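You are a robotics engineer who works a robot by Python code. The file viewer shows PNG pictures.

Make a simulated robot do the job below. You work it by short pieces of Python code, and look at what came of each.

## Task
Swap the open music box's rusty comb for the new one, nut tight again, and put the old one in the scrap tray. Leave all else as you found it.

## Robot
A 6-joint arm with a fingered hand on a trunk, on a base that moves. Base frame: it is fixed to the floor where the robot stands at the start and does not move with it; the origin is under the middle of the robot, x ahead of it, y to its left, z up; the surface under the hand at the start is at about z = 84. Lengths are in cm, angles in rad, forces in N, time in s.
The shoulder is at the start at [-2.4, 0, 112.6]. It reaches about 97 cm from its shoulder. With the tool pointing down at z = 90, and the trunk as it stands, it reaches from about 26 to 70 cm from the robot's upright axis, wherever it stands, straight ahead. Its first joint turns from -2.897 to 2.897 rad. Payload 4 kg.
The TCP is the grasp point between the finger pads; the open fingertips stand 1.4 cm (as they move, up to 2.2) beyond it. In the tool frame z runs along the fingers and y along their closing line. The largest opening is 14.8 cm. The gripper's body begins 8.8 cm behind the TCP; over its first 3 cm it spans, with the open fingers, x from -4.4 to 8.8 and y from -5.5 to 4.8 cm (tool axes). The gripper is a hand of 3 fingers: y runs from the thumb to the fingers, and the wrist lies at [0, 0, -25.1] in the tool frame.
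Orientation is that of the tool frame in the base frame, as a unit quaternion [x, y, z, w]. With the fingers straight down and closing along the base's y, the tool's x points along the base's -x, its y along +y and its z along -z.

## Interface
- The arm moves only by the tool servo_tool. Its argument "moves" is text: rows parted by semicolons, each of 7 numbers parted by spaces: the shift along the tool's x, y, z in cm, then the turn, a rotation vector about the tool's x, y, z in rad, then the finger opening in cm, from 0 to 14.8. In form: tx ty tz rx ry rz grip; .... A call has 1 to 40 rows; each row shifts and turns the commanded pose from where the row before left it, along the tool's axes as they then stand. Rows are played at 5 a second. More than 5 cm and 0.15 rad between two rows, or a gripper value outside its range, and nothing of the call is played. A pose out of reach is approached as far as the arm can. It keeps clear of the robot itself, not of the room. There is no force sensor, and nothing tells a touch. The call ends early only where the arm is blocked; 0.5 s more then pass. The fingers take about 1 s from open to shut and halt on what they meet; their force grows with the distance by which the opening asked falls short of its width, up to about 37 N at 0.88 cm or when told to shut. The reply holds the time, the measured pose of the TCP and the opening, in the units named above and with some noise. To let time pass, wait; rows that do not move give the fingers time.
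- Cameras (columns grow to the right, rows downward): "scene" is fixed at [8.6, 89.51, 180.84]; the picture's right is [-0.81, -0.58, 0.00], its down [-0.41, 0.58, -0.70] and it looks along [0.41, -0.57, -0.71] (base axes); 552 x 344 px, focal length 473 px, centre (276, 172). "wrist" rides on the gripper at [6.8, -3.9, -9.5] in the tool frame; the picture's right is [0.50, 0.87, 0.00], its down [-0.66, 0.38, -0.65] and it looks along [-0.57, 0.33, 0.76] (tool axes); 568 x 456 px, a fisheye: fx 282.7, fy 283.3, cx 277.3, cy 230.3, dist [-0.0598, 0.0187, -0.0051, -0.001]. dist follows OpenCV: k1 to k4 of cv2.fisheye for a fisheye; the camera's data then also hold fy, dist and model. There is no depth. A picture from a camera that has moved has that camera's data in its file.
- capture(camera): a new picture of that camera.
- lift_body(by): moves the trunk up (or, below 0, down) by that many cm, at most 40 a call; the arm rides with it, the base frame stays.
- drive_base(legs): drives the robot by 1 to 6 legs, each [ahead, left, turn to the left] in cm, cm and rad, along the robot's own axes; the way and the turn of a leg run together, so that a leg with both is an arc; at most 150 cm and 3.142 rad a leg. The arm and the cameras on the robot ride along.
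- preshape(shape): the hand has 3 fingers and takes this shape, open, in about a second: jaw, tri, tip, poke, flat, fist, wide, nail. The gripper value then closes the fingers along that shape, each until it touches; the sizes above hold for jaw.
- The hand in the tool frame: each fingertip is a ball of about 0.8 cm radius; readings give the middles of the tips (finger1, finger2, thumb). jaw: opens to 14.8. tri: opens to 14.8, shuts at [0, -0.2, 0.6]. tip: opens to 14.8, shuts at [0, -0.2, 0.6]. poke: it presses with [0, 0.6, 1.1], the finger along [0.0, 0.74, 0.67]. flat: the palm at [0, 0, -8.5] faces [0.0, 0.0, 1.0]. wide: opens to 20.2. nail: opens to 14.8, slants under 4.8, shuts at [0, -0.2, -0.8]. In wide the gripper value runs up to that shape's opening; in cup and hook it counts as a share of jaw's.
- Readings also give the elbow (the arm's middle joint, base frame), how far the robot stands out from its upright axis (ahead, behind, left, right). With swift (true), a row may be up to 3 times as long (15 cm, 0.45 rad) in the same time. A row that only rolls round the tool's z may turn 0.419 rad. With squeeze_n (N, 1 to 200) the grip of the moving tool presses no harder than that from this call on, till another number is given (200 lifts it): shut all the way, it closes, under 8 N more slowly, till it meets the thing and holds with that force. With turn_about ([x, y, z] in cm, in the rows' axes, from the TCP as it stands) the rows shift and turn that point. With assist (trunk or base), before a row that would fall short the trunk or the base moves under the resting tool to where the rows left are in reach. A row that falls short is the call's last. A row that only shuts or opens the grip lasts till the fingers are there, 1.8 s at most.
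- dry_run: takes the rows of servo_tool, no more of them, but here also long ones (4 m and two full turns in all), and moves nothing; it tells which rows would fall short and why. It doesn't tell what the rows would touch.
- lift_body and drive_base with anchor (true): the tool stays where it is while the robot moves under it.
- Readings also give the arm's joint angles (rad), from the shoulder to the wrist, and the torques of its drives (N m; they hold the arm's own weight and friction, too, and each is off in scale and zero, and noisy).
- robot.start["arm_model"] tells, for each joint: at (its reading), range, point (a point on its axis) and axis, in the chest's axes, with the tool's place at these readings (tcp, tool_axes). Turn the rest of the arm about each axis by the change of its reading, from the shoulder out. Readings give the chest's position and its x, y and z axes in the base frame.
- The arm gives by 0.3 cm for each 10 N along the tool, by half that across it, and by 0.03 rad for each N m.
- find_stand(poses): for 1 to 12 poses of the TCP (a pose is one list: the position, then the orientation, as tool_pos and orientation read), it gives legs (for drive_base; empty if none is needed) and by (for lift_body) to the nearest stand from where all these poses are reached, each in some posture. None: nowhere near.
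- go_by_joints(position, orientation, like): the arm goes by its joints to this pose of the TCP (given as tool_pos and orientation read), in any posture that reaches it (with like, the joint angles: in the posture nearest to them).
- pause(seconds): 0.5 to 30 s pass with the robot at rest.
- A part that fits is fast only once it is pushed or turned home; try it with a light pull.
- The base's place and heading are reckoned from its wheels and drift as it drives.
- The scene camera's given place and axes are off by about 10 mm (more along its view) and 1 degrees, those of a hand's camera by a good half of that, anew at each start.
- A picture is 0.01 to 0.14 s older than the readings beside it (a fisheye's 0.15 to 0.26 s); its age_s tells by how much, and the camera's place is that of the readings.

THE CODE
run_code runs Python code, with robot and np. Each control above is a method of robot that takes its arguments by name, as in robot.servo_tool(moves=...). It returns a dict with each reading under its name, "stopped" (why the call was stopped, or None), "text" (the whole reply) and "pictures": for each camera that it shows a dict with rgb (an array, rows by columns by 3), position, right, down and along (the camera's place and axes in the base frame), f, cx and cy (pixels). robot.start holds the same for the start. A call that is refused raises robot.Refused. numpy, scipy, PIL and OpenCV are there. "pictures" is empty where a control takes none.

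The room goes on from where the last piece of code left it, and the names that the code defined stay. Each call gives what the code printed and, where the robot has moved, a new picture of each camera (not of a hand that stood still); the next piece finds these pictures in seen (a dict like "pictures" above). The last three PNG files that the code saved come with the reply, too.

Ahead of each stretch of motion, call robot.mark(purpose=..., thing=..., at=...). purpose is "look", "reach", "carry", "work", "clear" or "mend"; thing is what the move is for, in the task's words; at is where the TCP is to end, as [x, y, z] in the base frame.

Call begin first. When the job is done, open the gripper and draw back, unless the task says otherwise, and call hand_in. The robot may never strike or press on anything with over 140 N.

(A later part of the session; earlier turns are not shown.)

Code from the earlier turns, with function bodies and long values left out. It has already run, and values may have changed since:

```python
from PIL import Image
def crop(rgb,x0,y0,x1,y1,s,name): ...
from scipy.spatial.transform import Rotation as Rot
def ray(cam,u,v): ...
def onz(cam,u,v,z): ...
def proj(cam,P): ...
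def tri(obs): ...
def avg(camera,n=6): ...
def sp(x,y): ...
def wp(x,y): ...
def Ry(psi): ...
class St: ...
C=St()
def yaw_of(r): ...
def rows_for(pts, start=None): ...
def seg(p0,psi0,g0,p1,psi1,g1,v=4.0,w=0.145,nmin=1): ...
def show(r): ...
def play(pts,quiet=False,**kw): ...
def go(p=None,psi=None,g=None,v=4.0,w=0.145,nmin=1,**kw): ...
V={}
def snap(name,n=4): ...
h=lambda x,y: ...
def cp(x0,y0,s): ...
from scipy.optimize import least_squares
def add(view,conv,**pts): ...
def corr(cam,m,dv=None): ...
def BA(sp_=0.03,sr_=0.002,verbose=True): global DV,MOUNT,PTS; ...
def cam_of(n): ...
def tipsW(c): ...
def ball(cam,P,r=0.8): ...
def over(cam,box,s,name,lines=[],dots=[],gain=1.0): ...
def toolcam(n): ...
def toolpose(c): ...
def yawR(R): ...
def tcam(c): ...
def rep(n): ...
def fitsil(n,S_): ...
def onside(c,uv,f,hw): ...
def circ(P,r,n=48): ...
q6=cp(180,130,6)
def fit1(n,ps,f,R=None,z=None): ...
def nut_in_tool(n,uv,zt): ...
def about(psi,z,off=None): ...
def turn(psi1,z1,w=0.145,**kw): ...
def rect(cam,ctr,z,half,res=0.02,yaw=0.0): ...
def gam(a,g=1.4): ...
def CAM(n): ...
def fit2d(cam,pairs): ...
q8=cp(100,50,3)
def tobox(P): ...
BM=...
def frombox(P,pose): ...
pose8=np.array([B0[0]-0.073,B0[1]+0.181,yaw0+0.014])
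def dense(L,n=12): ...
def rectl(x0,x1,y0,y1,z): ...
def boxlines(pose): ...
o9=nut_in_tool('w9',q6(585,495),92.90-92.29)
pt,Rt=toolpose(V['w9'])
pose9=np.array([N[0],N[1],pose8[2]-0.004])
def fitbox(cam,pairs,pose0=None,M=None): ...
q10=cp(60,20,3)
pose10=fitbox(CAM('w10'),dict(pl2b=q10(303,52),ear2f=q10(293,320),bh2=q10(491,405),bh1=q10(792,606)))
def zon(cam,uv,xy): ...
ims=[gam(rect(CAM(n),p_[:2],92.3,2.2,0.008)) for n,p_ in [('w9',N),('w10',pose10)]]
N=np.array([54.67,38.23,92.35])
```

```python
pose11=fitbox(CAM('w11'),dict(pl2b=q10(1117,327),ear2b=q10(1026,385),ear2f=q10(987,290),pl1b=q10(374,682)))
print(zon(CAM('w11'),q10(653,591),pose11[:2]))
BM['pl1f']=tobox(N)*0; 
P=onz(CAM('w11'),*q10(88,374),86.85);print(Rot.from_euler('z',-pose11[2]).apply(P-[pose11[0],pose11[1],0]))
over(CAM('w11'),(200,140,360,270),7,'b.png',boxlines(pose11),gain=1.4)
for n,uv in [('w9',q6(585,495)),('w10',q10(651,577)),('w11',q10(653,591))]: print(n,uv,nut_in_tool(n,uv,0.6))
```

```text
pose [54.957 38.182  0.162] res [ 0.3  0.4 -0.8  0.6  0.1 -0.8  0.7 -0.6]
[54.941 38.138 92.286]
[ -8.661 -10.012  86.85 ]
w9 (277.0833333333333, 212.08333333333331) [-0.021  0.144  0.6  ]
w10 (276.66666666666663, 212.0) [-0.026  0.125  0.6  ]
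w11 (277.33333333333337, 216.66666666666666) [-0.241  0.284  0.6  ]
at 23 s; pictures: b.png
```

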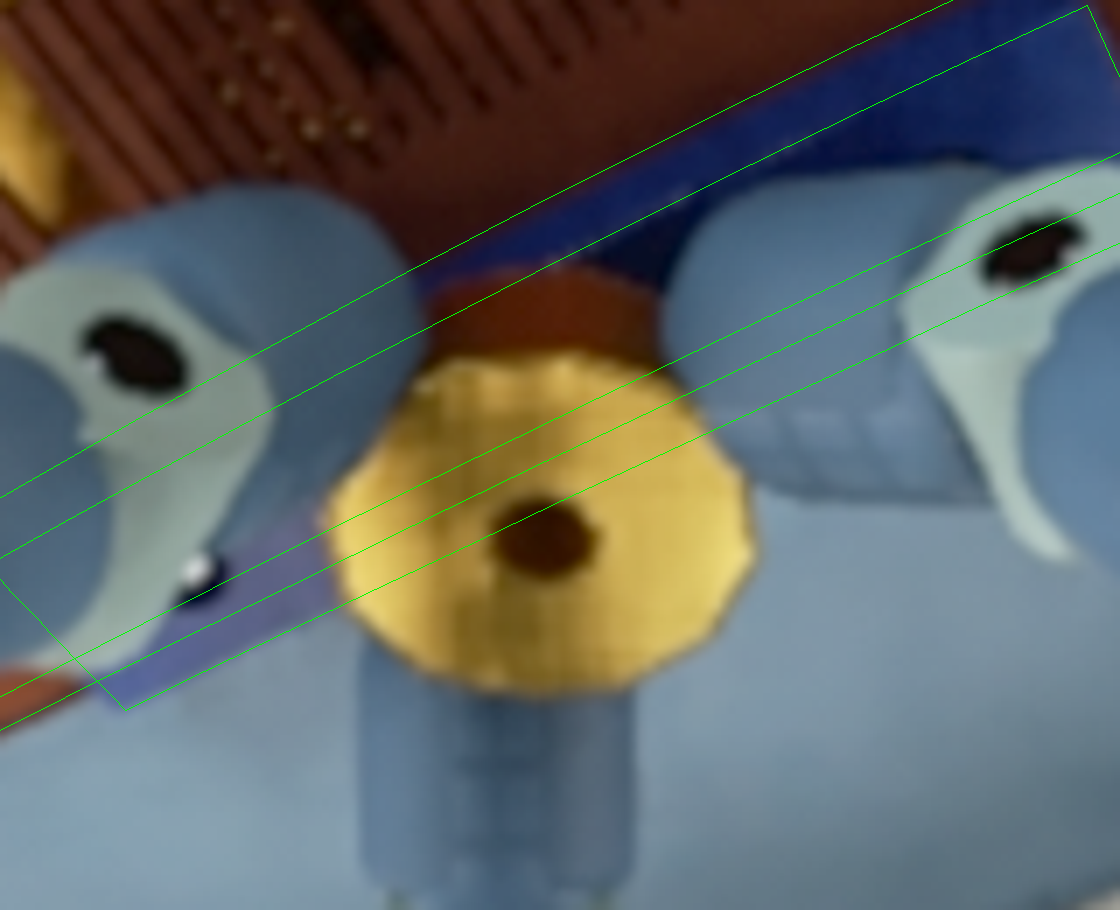

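```python
N=np.array([54.93,38.17,92.35]);OFF=np.array([-0.12,0.2,0]);BIAS=np.array([0.13,-0.05,0])
turn(1.97,92.98,squeeze_n=10);snap('w12');rep('w12')
over(CAM('w12'),(60,20,500,380),3,'a.png',boxlines(pose11)+[circ(N,1.42)],gain=1.3)
```

```text
t 27.7 pos [55.02, 38.31, 93.06] err [-0.01  0.12  0.08] psi 1.970 dpsi 0.002 tilt [0. 0.] open 2.35 stop None
   tips [[1.68, 0.99, 0.53], [-1.85, 0.92, 0.51], [0.05, -1.6, 0.49]] q [-0.597, 0.998, 0.0, 0.801, -0.077, 1.236, -2.925] tau [0.98, -25.69, -0.03, -5.75, -0.97, 0.59, -0.01]
w12 true [55.062 38.197 93.025] minus cmd [0.031 0.009 0.045] dpsi 0.0033 tilt [-0.002 -0.   ]
at 28 s; pictures: scene, wrist, a.png
```

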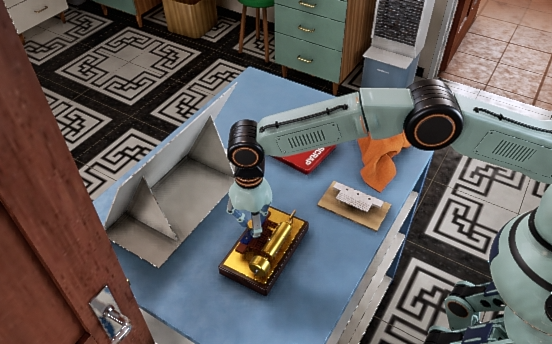

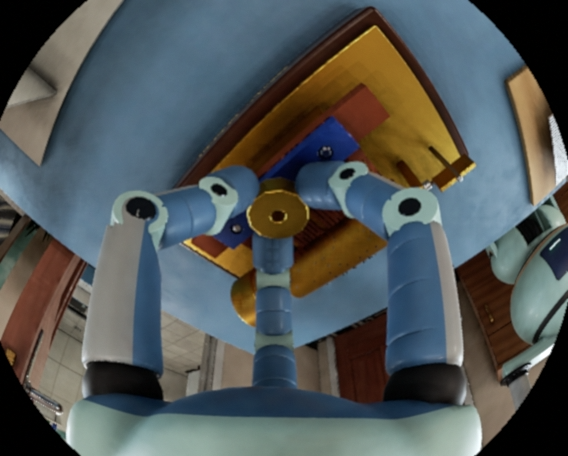

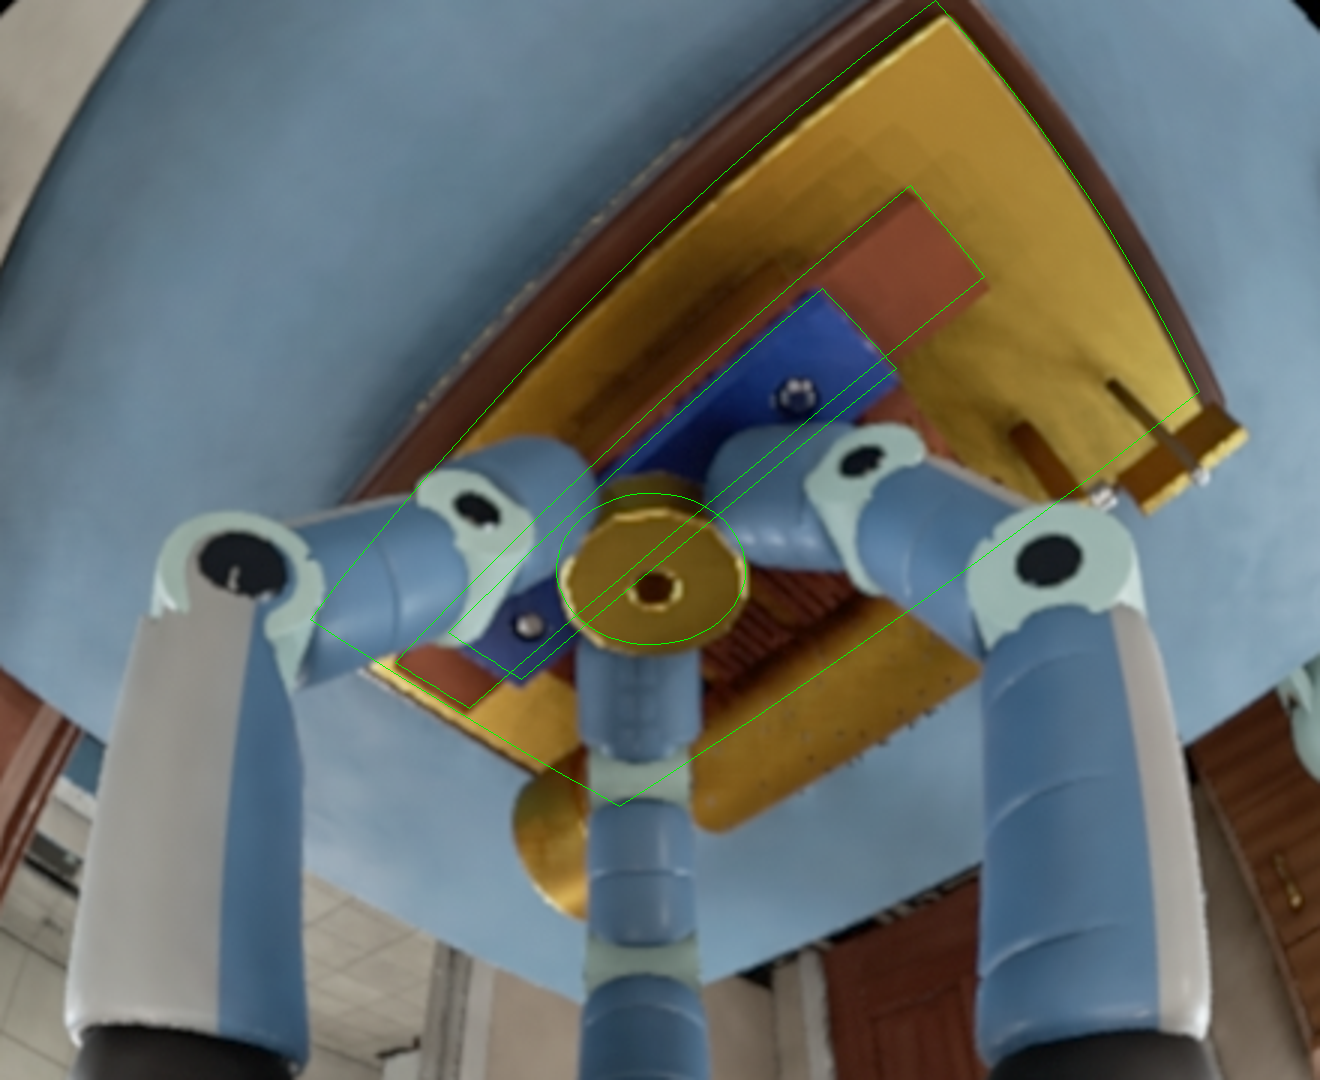

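```python
pose12=fitbox(CAM('w12'),dict(pl1b=q10(946,15),ear1f=q10(991,286),bh1=q10(796,398),bh2=q10(527,626)))
print(zon(CAM('w12'),q10(655,589),pose12[:2]))
over(CAM('w12'),(200,130,360,270),7,'b.png',boxlines(pose12),gain=1.4)
```

```text
pose [54.804 38.254  0.148] res [-0.2 -0.7 -1.1  1.7  0.1 -0.3  1.1 -1.4]
[54.777 38.217 92.518]
at 28 s; pictures: b.png
```

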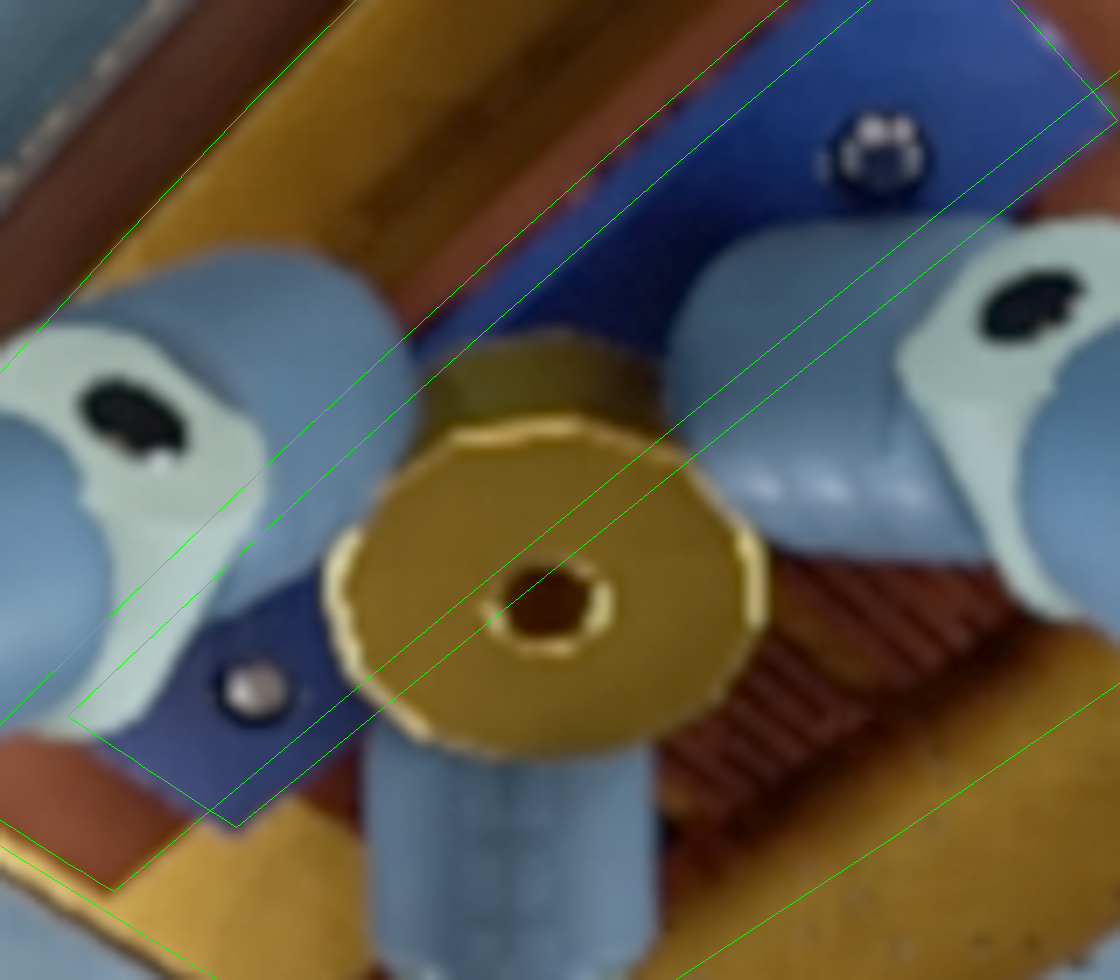

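```python
go(C.p+[0,0,0.3],nmin=2);snap('w13');rep('w13')
over(CAM('w13'),(60,20,500,380),3,'a.png',boxlines(pose12)+[circ([pose12[0],pose12[1],92.5],1.42)],gain=1.3)
```

```text
t 28.6 pos [55.07, 38.4, 93.11] err [ 0.04  0.21 -0.17] psi 1.970 dpsi 0.002 tilt [-0.003 -0.001] open 2.29 stop None
   tips [[1.68, 0.99, 0.53], [-1.85, 0.92, 0.51], [0.06, -1.71, 0.5]] q [-0.597, 0.993, 0.0, 0.806, -0.077, 1.236, -2.925] tau [1.89, -27.7, -0.19, -7.61, -1.23, 0.96, 0.0]
w13 true [55.005 38.271 92.985] minus cmd [-0.026  0.084 -0.295] dpsi 0.0023 tilt [-0.003 -0.   ]
at 29 s; pictures: scene, wrist, a.png
```

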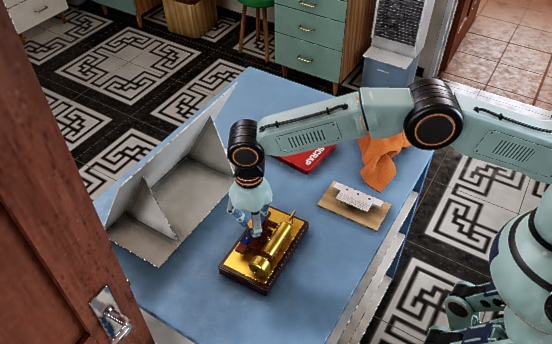

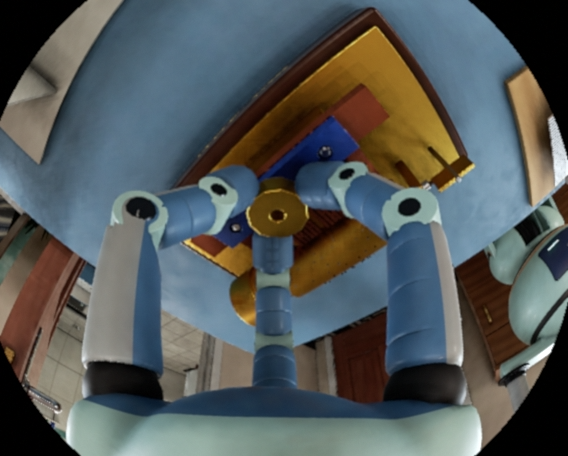

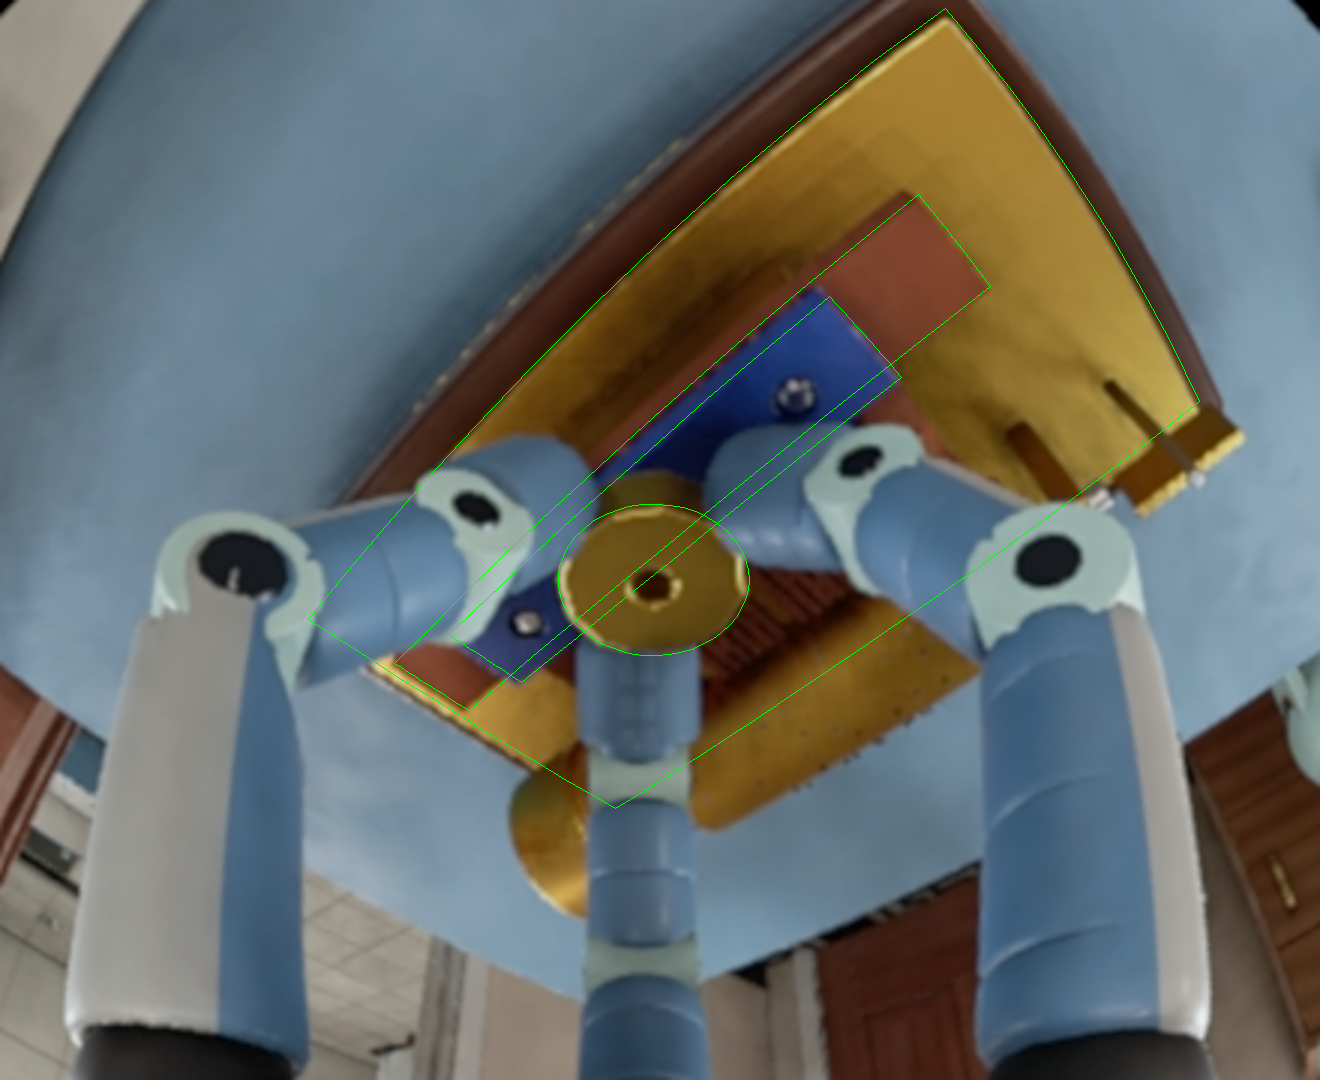

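```python
robot.mark(purpose='work',thing='nut',at=[54.8,38.23,93.2])
p=np.array([54.70,38.24,93.22])
pts=[(C.p.copy(),C.psi,4.1),(p,C.psi-0.1,4.1)]
pts+=seg(p,C.psi-0.1,4.1,p,-3.85,4.1,w=0.415)
play(pts);snap('w14');rep('w14')
over(CAM('w14'),(100,50,460,310),3,'a.png',boxlines(pose12)+[circ([pose12[0],pose12[1],92.5],1.42)],gain=1.3)
over(CAM('w14'),(200,130,360,270),7,'b.png',gain=1.4)
```

```text
t 33.1 pos [54.65, 38.15, 93.23] err [-0.05 -0.09  0.01] psi -3.850 dpsi -0.005 tilt [-0.001 -0.002] open 4.14 stop None
   tips [[2.42, 1.39, 0.54], [-2.48, 1.37, 0.55], [0.04, -2.94, 0.62]] q [-0.6, 0.981, 0.0, 0.827, -0.082, 1.225, 2.906] tau [-0.02, -25.41, -0.46, -6.8, -0.19, 0.05, -0.05]
w14 true [54.857 38.115 93.204] minus cmd [ 0.157 -0.125 -0.016] dpsi -0.0035 tilt [ 0.002 -0.001]
at 33 s; pictures: scene, wrist, a.png, b.png
```

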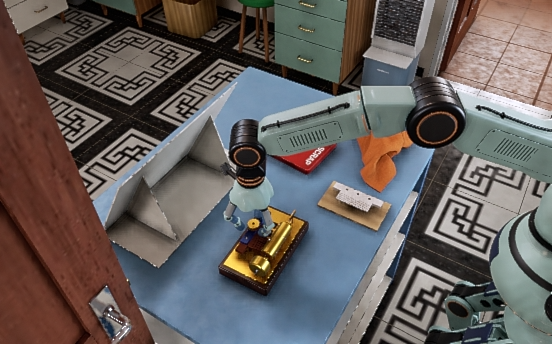

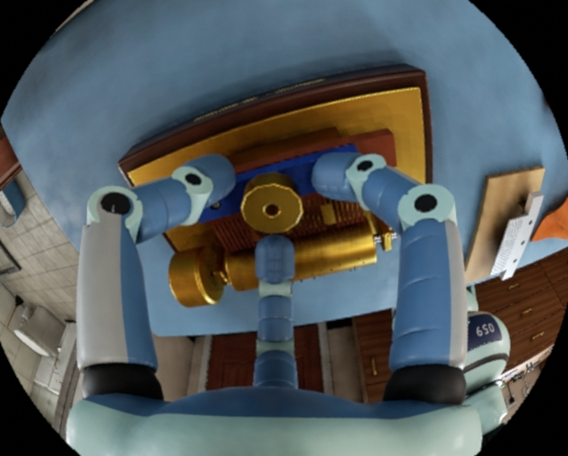

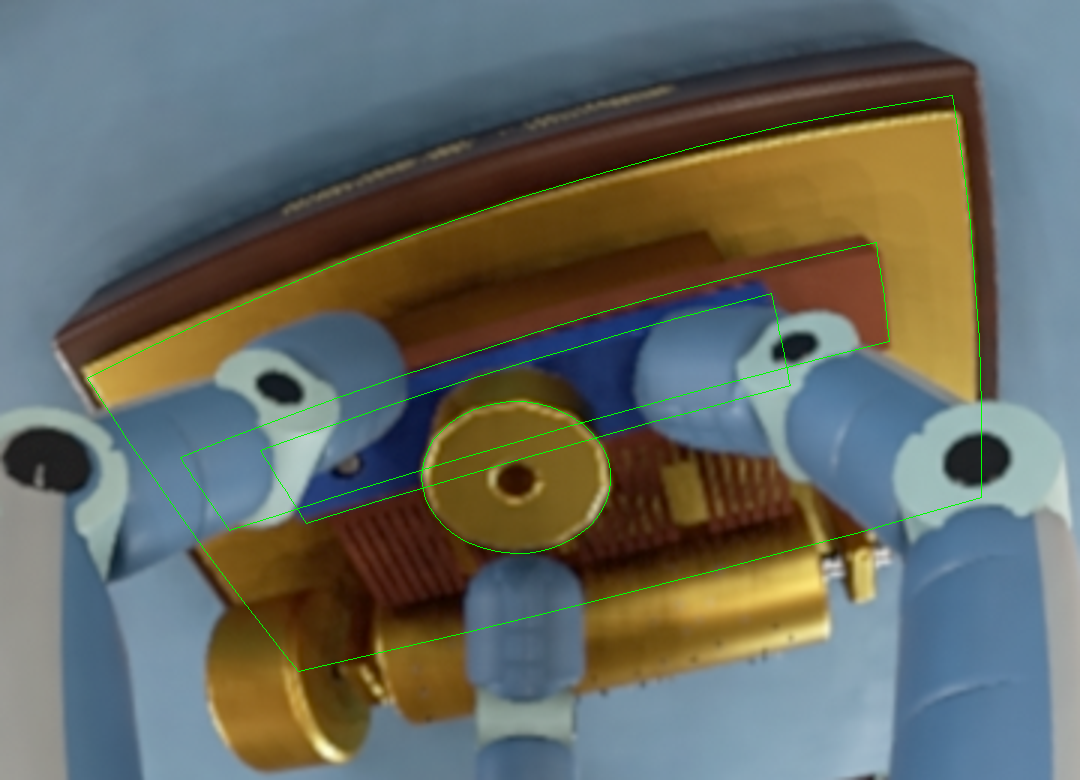

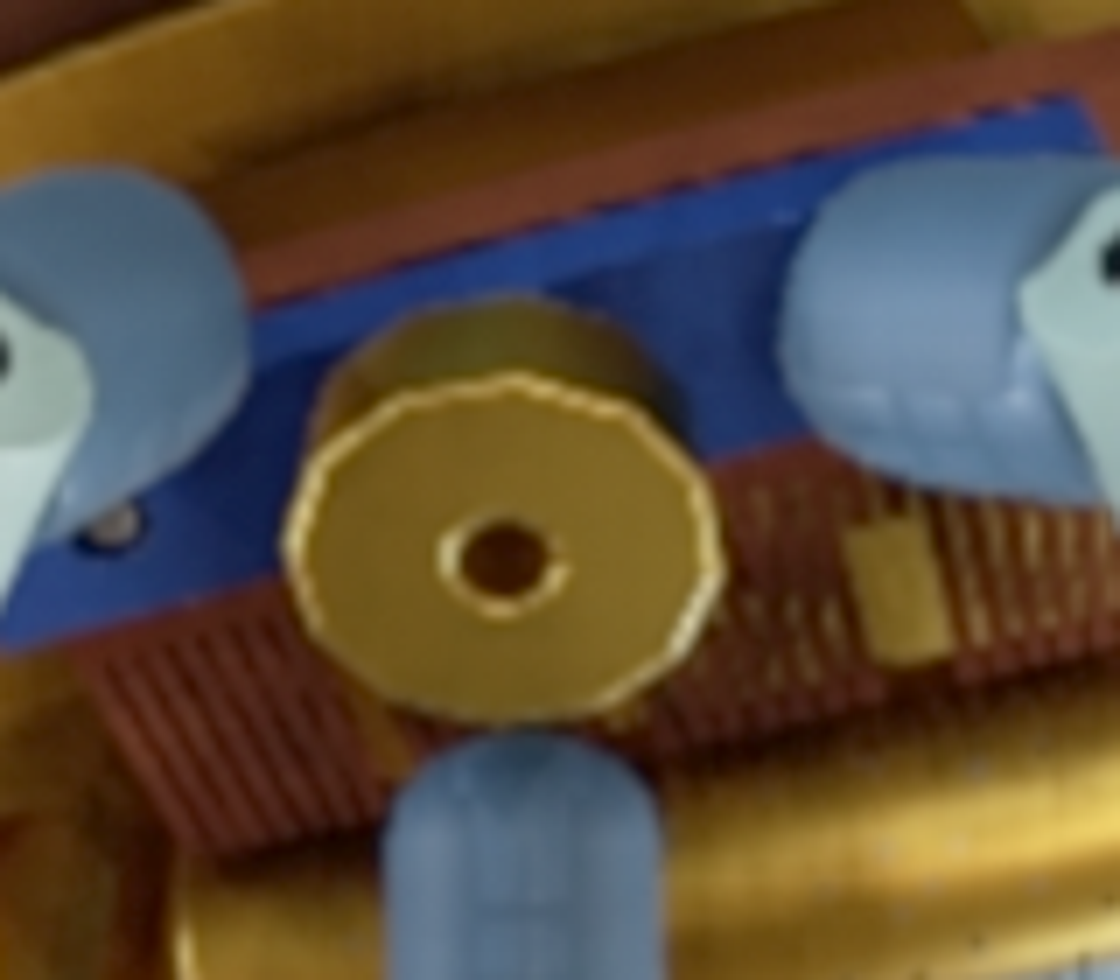

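```python
pose14=fitbox(CAM('w14'),dict(pl1b=q8(958,112),pl2b=q8(81,371),ear1b=q8(880,253),ear1f=q8(888,350)))
q14=cp(200,130,7)
print(zon(CAM('w14'),q14(505,560),pose14[:2]))
p8=fitbox(CAM('w8'),dict(pl1b=q8(977,108),pl2b=q8(92,357),ear1b=q8(903,248),ear1f=q8(910,345)))
print(zon(CAM('w8'),q8(538,465),p8[:2]))
print(nut_in_tool('w14',q14(505,560),0.7))
```

```text
pose [54.785 38.27   0.118] res [ 0.  -0.7  0.7 -0.5 -0.6  0.2  0.2  0.6]
[54.783 38.26  92.401]
pose [54.797 38.327  0.132] res [ 0.4 -0.3  0.3 -0.1 -0.5 -0.2 -0.   0.5]
[54.8   38.346 92.303]
[-0.084 -0.097  0.7  ]
at 33 s; pictures: none, as the robot has not moved
```

```python
N=np.array([54.79,38.27,92.41]);OFF=np.array([-0.05,0.12,0]);BIAS=np.array([0.13,-0.08,0])
def stroke(psi1,z0,z1,sq=8,lift=0.0,w=0.146):
    p=about(C.psi,z0);pts=[(p,C.psi,3.4),(p,C.psi,0.0)]
    play(pts,quiet=True,squeeze_n=sq)
    n=int(np.ceil(abs(psi1-C.psi)/w))
    pts=[(about(C.psi+(psi1-C.psi)*t,z0+(z1-z0)*t),C.psi+(psi1-C.psi)*t,0.0) for t in np.arange(1,n+1)/n]
    return play(pts)
stroke(1.97,93.05,93.15);snap('w15');rep('w15')
go(C.p+[0,0,0.35],nmin=2);snap('w16');rep('w16')
over(CAM('w15'),(60,20,500,380),3,'a.png',boxlines(pose14)+[circ(N+[0,0,.1],1.42)],gain=1.3)
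over(CAM('w16'),(60,20,500,380),3,'b.png',boxlines(pose14)+[circ(N+[0,0,.1],1.42)],gain=1.3)
```

```text
t 43.3 pos [54.75, 38.24, 93.19] err [-0.04 -0.11  0.04] psi 1.970 dpsi 0.004 tilt [-0.001 -0.004] open 2.49 stop None
   tips [[1.72, 0.85, 0.48], [-1.7, 0.99, 0.46], [0.02, -1.83, 0.51]] q [-0.599, 0.99, 0.0, 0.817, -0.08, 1.23, -2.923] tau [1.02, -26.02, -0.09, -7.15, -0.67, -0.39, -0.03]
w15 true [54.743 38.153 93.036] minus cmd [-0.047 -0.197 -0.114] dpsi 0.0039 tilt [-0.001 -0.002]
t 44.0 pos [54.78, 38.23, 93.23] err [-0.01 -0.12 -0.27] psi 1.970 dpsi 0.007 tilt [-0.003 -0.001] open 2.33 stop None
   tips [[1.67, 1.0, 0.56], [-1.74, 0.99, 0.6], [-0.02, -1.83, 0.59]] q [-0.599, 0.99, 0.0, 0.812, -0.08, 1.237, -2.925] tau [0.17, -29.36, 0.03, -9.53, -0.68, -0.28, 0.06]
w16 true [54.803 38.17  93.315] minus cmd [ 0.013 -0.181 -0.185] dpsi 0.0075 tilt [-0.002 -0.004]
at 44 s; pictures: scene, wrist, a.png, b.png
```

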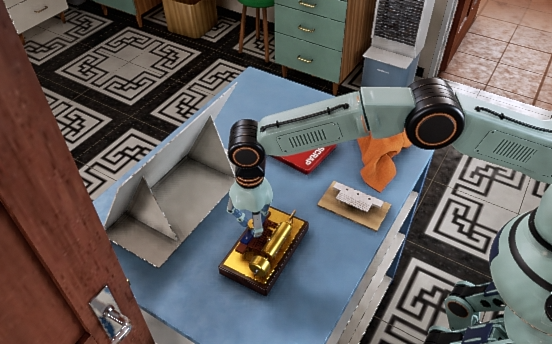

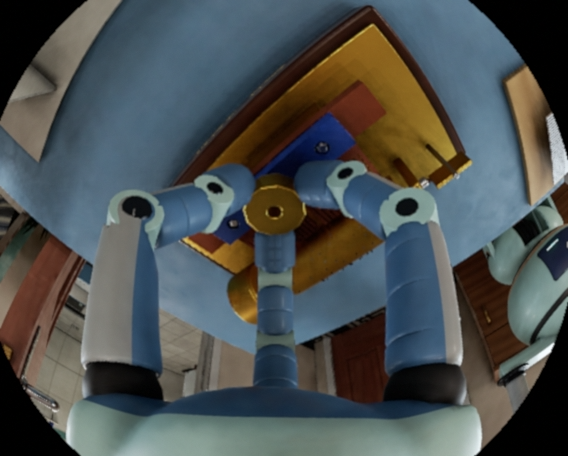

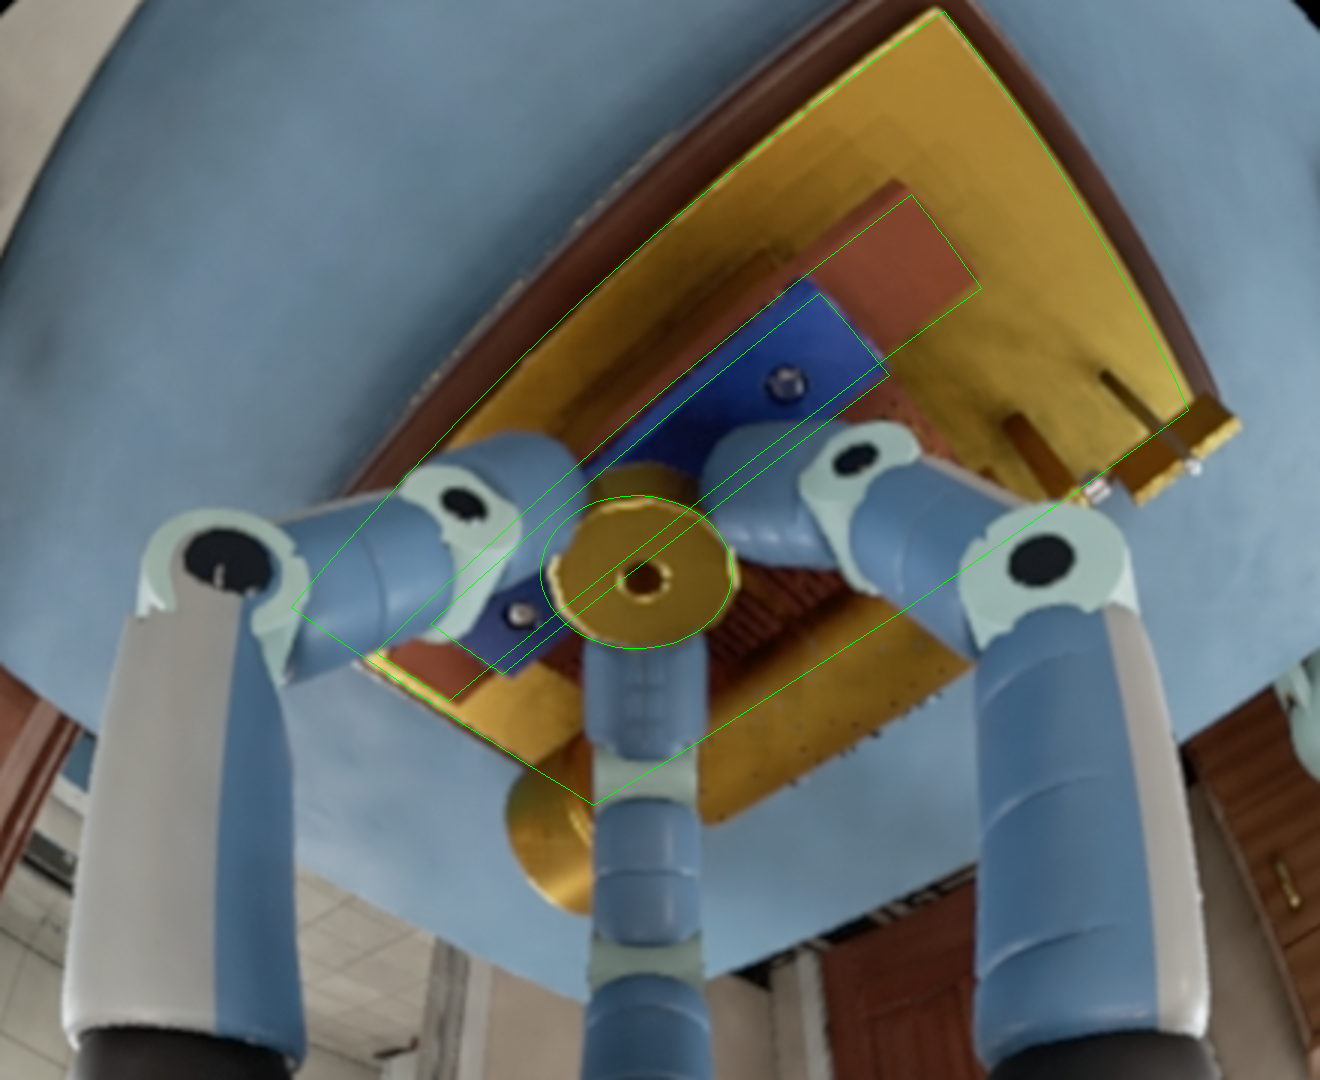

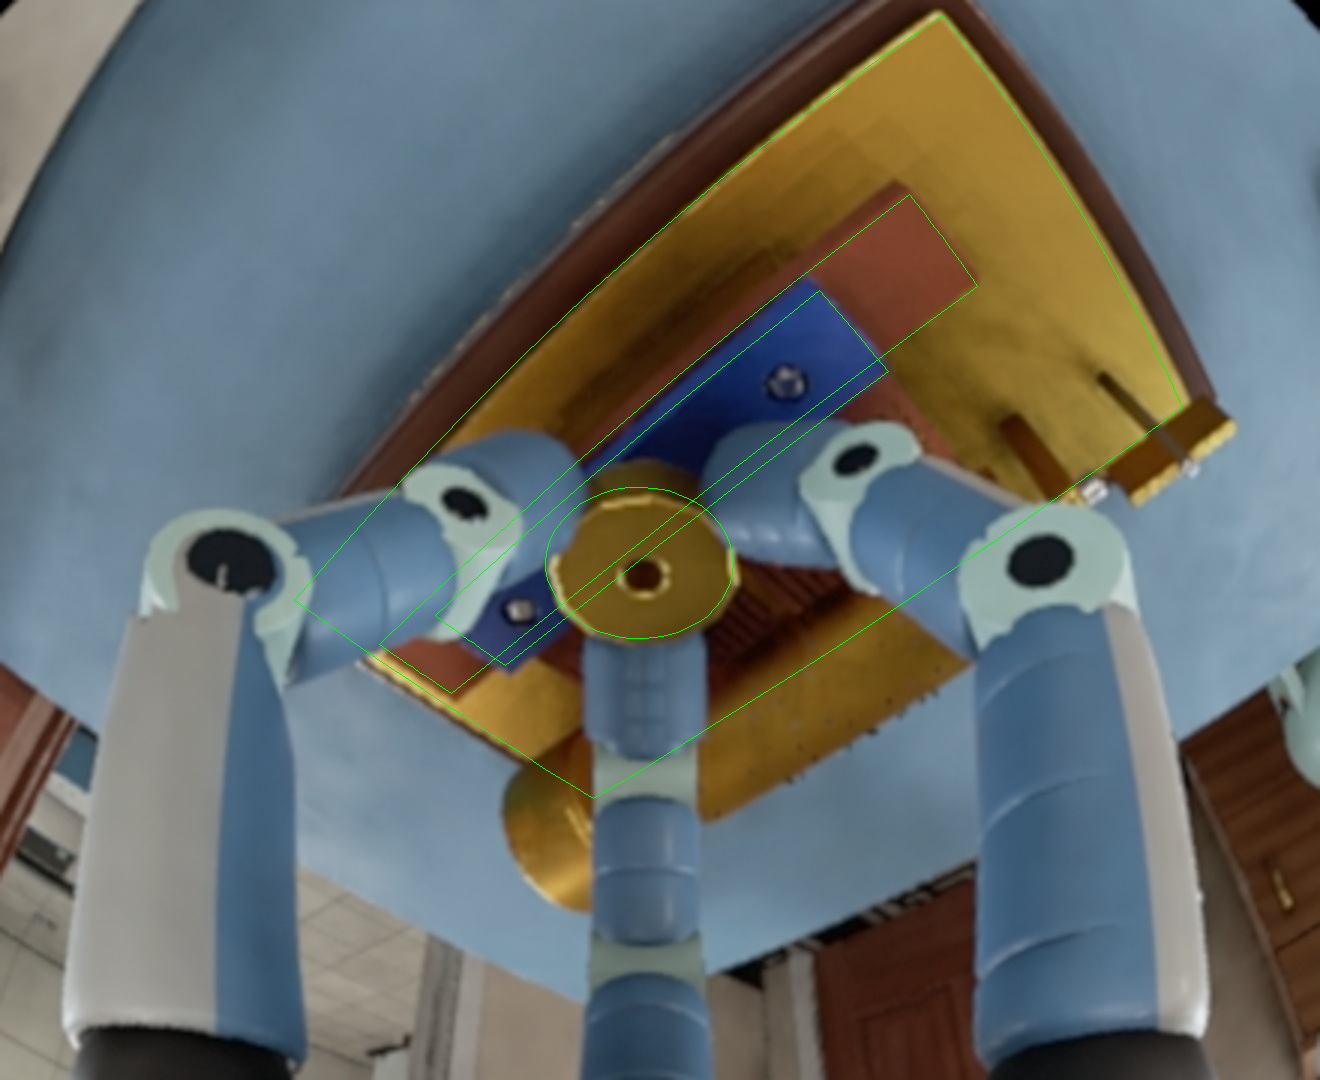

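```python
def rewind(psi1,z,g=4.1):
    p=about(psi1,z);s=np.sign(psi1-C.psi)
    pts=[(C.p.copy(),C.psi,g),(p,C.psi+0.1*s,g)]
    pts+=seg(p,C.psi+0.1*s,g,p,psi1,g,w=0.415)
    return play(pts)
rewind(-3.85,93.2);snap('w17');rep('w17')
over(CAM('w17'),(100,50,460,310),3,'a.png',boxlines(pose14)+[circ(N+[0,0,.1],1.42)],gain=1.3)
over(CAM('w17'),(200,130,360,270),7,'b.png',gain=1.4)
```

```text
t 48.5 pos [54.87, 38.25, 93.1] err [ 0.09 -0.16 -0.1 ] psi -3.850 dpsi -0.000 tilt [0.001 0.002] open 4.08 stop None
   tips [[2.44, 1.35, 0.63], [-2.47, 1.44, 0.59], [0.07, -2.82, 0.65]] q [-0.599, 0.986, 0.0, 0.82, -0.079, 1.223, 2.901] tau [-1.34, -25.22, -0.43, -6.94, -0.3, 0.14, -0.07]
w17 true [54.928 38.323 93.124] minus cmd [ 0.152 -0.085 -0.076] dpsi -0.0009 tilt [0.003 0.002]
at 48 s; pictures: scene, wrist, a.png, b.png
```

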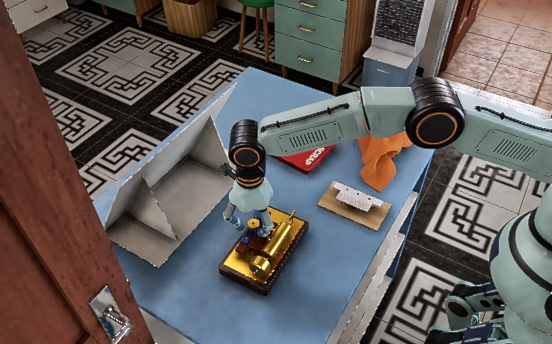

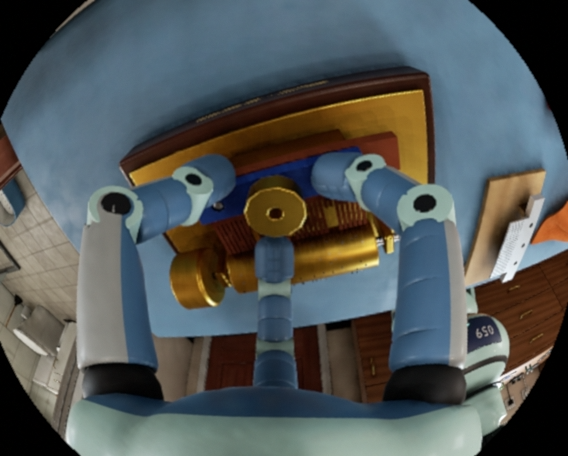

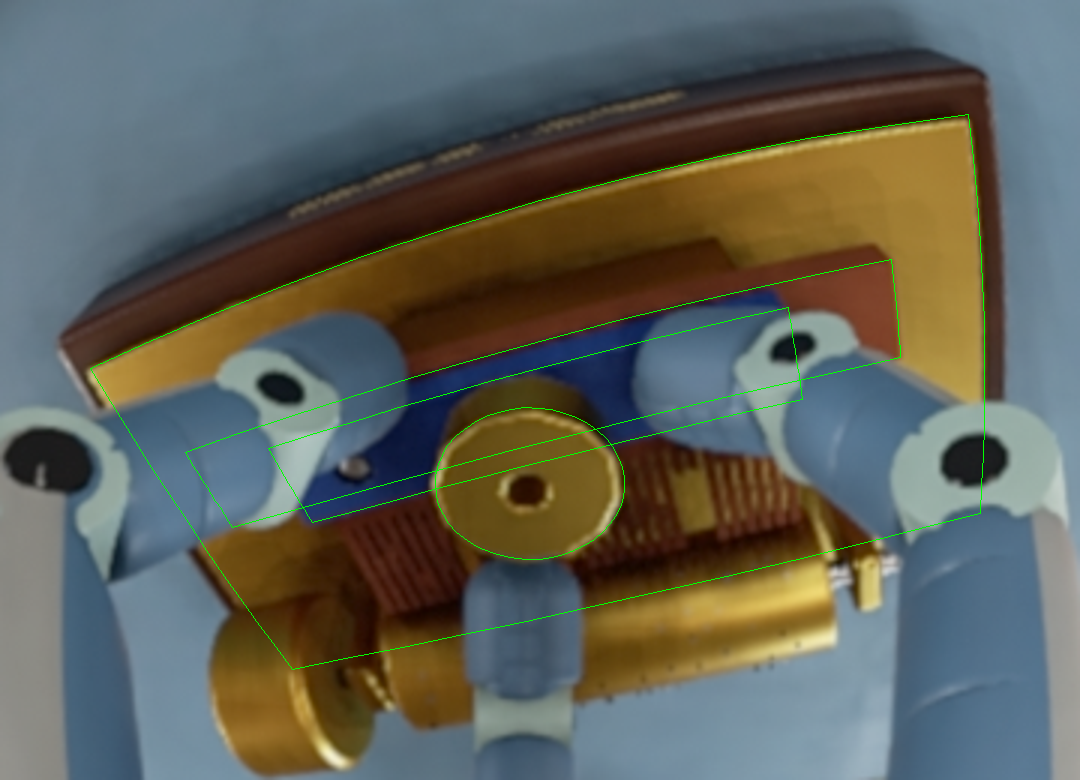

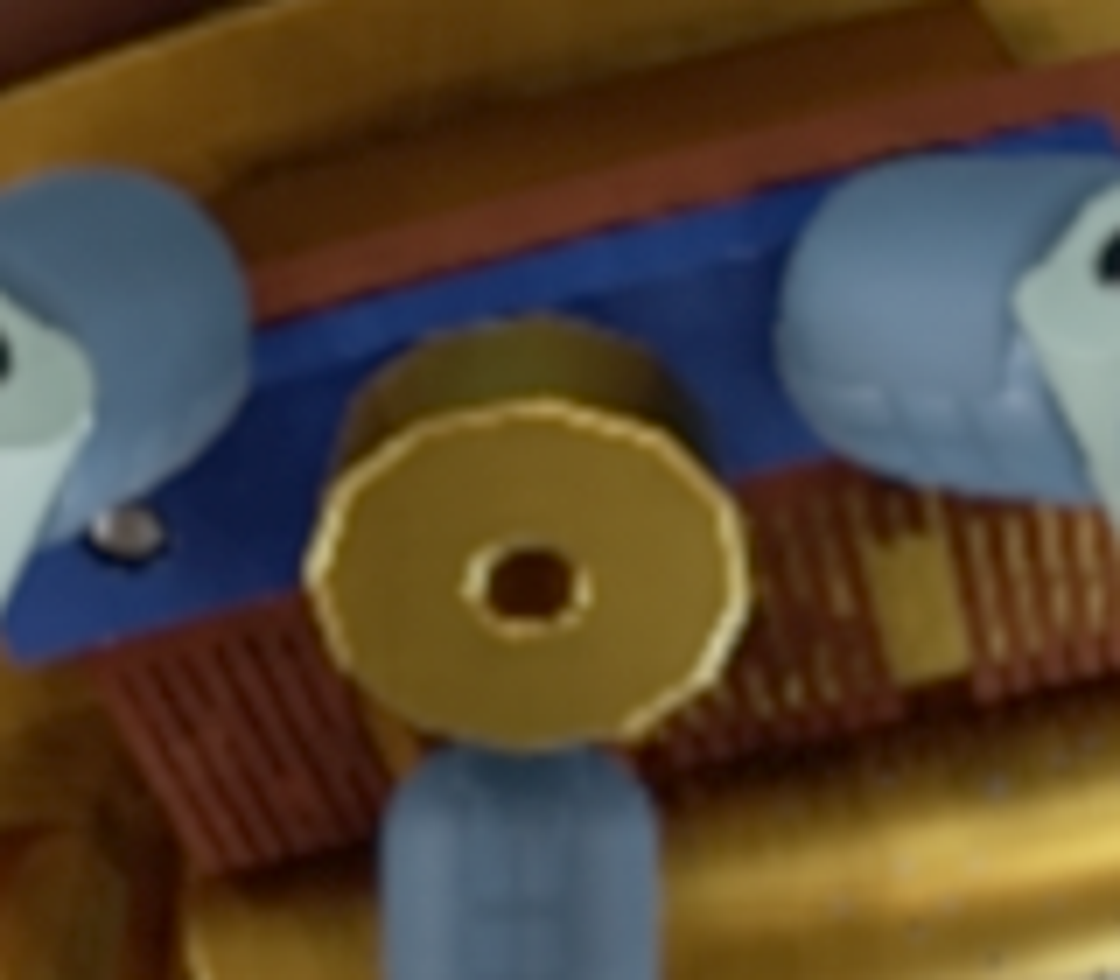

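```python
pose17=fitbox(CAM('w17'),dict(pl1b=q8(966,118),pl2b=q8(88,369),ear1b=q8(889,262)))
print(zon(CAM('w17'),q14(528,585),pose17[:2]))
N=np.array([54.78,38.29,92.5]);OFF=np.array([-0.02,0.05,0]);BIAS=np.array([0.1,-0.1,0])
stroke(1.97,93.2,93.28);snap('w18');rep('w18')
go(C.p+[0,0,0.3],nmin=2);snap('w19');rep('w19')
over(CAM('w18'),(160,100,400,300),4,'a.png',gain=1.3)
over(CAM('w19'),(160,100,400,300),4,'b.png',gain=1.3)
```

```text
pose [54.775 38.348  0.114] res [ 0.5  0.  -0.2  0.2 -0.3 -0.1]
[54.772 38.334 92.514]
t 59.2 pos [54.85, 38.26, 93.12] err [ 0.12 -0.13 -0.16] psi 1.970 dpsi 0.002 tilt [-0.004  0.001] open 2.31 stop None
   tips [[1.73, 0.93, 0.66], [-1.73, 0.9, 0.54], [-0.05, -1.9, 0.48]] q [-0.599, 0.99, 0.0, 0.813, -0.075, 1.23, -2.925] tau [-1.2, -24.06, 0.11, -5.55, -0.24, 0.17, 0.07]
w18 true [54.716 38.252 93.155] minus cmd [-0.018 -0.139 -0.125] dpsi 0.0015 tilt [-0.003  0.003]
t 59.8 pos [54.88, 38.39, 93.25] err [ 0.15 -0.   -0.33] psi 1.970 dpsi 0.002 tilt [-0.004  0.001] open 2.3 stop None
   tips [[1.73, 0.93, 0.66], [-1.73, 0.9, 0.54], [-0.05, -1.92, 0.64]] q [-0.599, 0.988, 0.0, 0.812, -0.075, 1.234, -2.923] tau [-1.47, -28.04, -0.2, -7.63, -0.18, 0.16, 0.01]
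w19 true [54.872 38.309 93.255] minus cmd [ 0.138 -0.082 -0.325] dpsi 0.0011 tilt [-0.003  0.002]
at 60 s; pictures: scene, wrist, a.png, b.png
```

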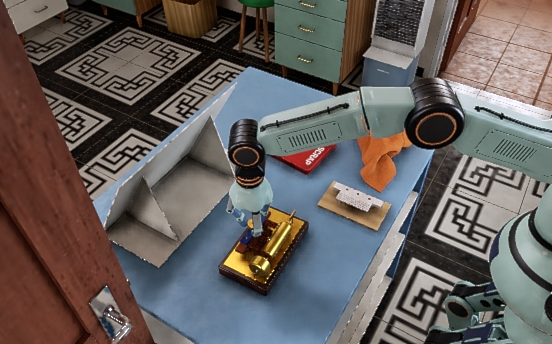

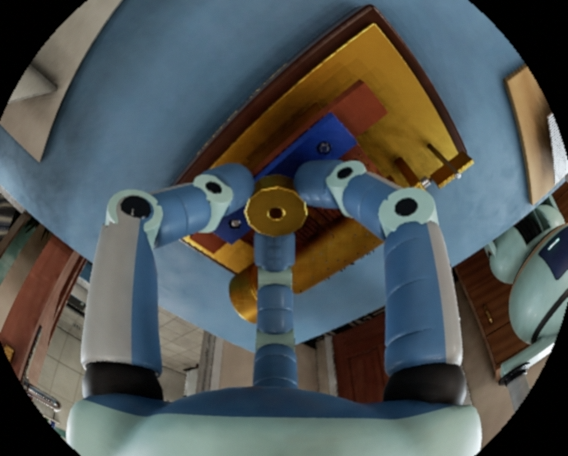

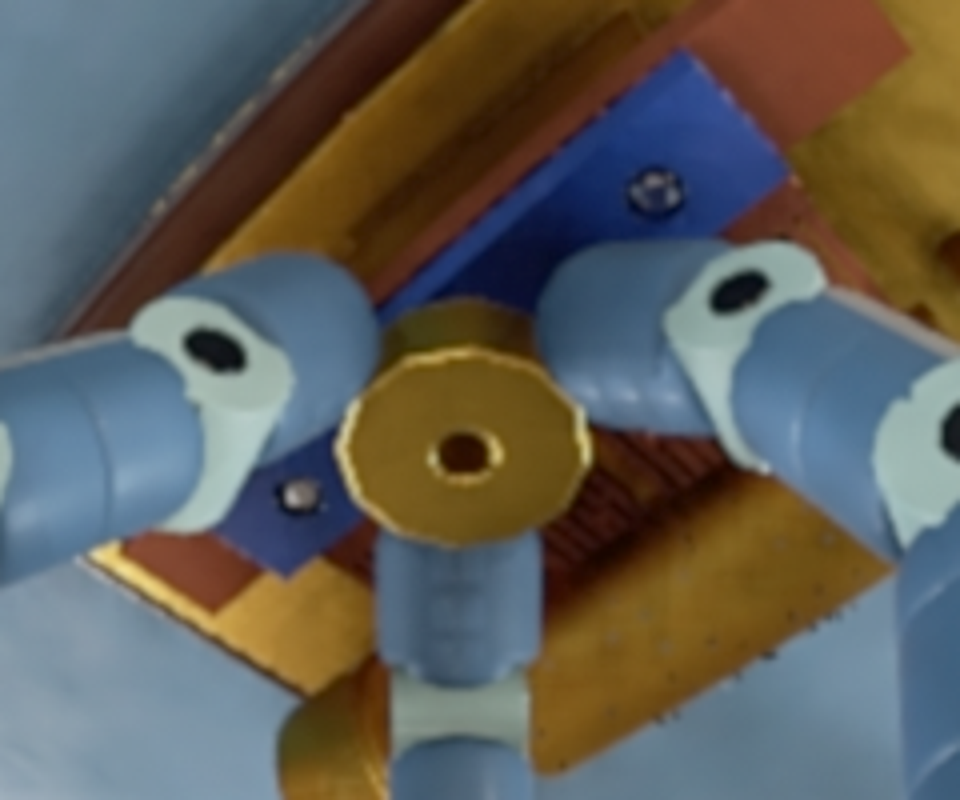

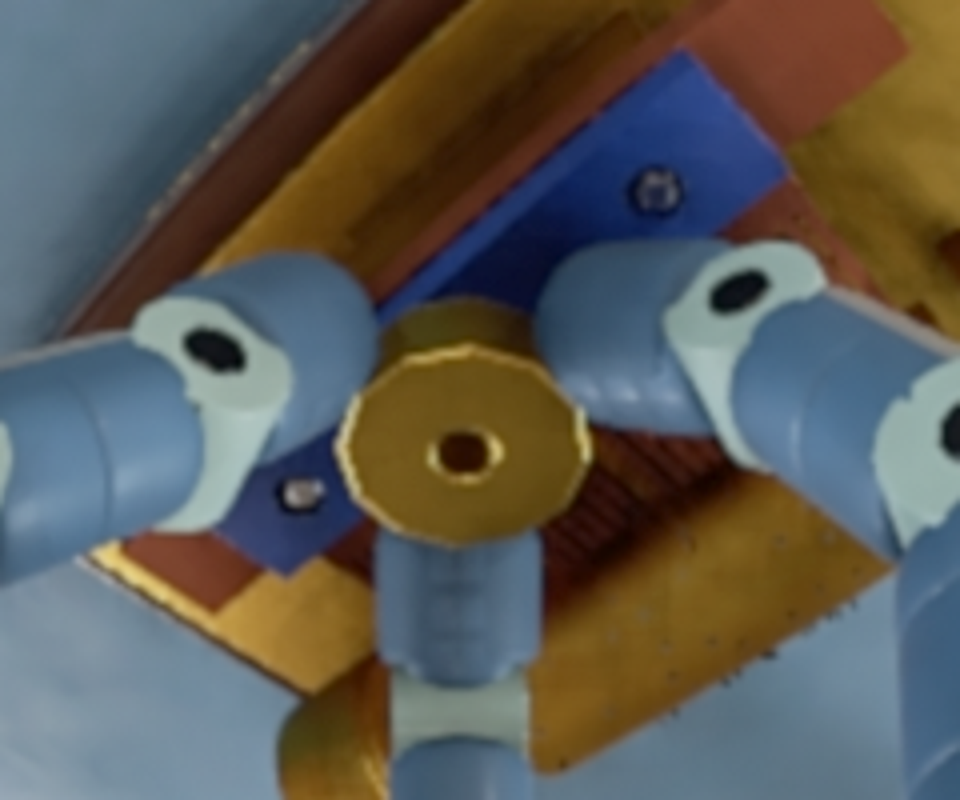

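```python
rewind(-3.85,93.35);snap('w20');rep('w20')
over(CAM('w20'),(100,50,460,310),3,'a.png',boxlines(pose17)+[circ(N+[0,0,.1],1.42)],gain=1.3)
over(CAM('w20'),(200,130,360,270),7,'b.png',gain=1.4)
```

```text
t 64.2 pos [54.9, 38.32, 93.21] err [ 0.17 -0.09 -0.14] psi -3.850 dpsi 0.006 tilt [0. 0.] open 4.1 stop None
   tips [[2.4, 1.36, 0.57], [-2.48, 1.45, 0.68], [0.09, -2.84, 0.66]] q [-0.599, 0.99, 0.0, 0.813, -0.077, 1.232, 2.894] tau [-0.79, -24.93, -0.3, -7.02, -0.07, 0.12, 0.11]
w20 true [54.8   38.253 93.209] minus cmd [ 0.072 -0.162 -0.141] dpsi 0.0062 tilt [-0.003 -0.   ]
at 64 s; pictures: scene, wrist, a.png, b.png
```

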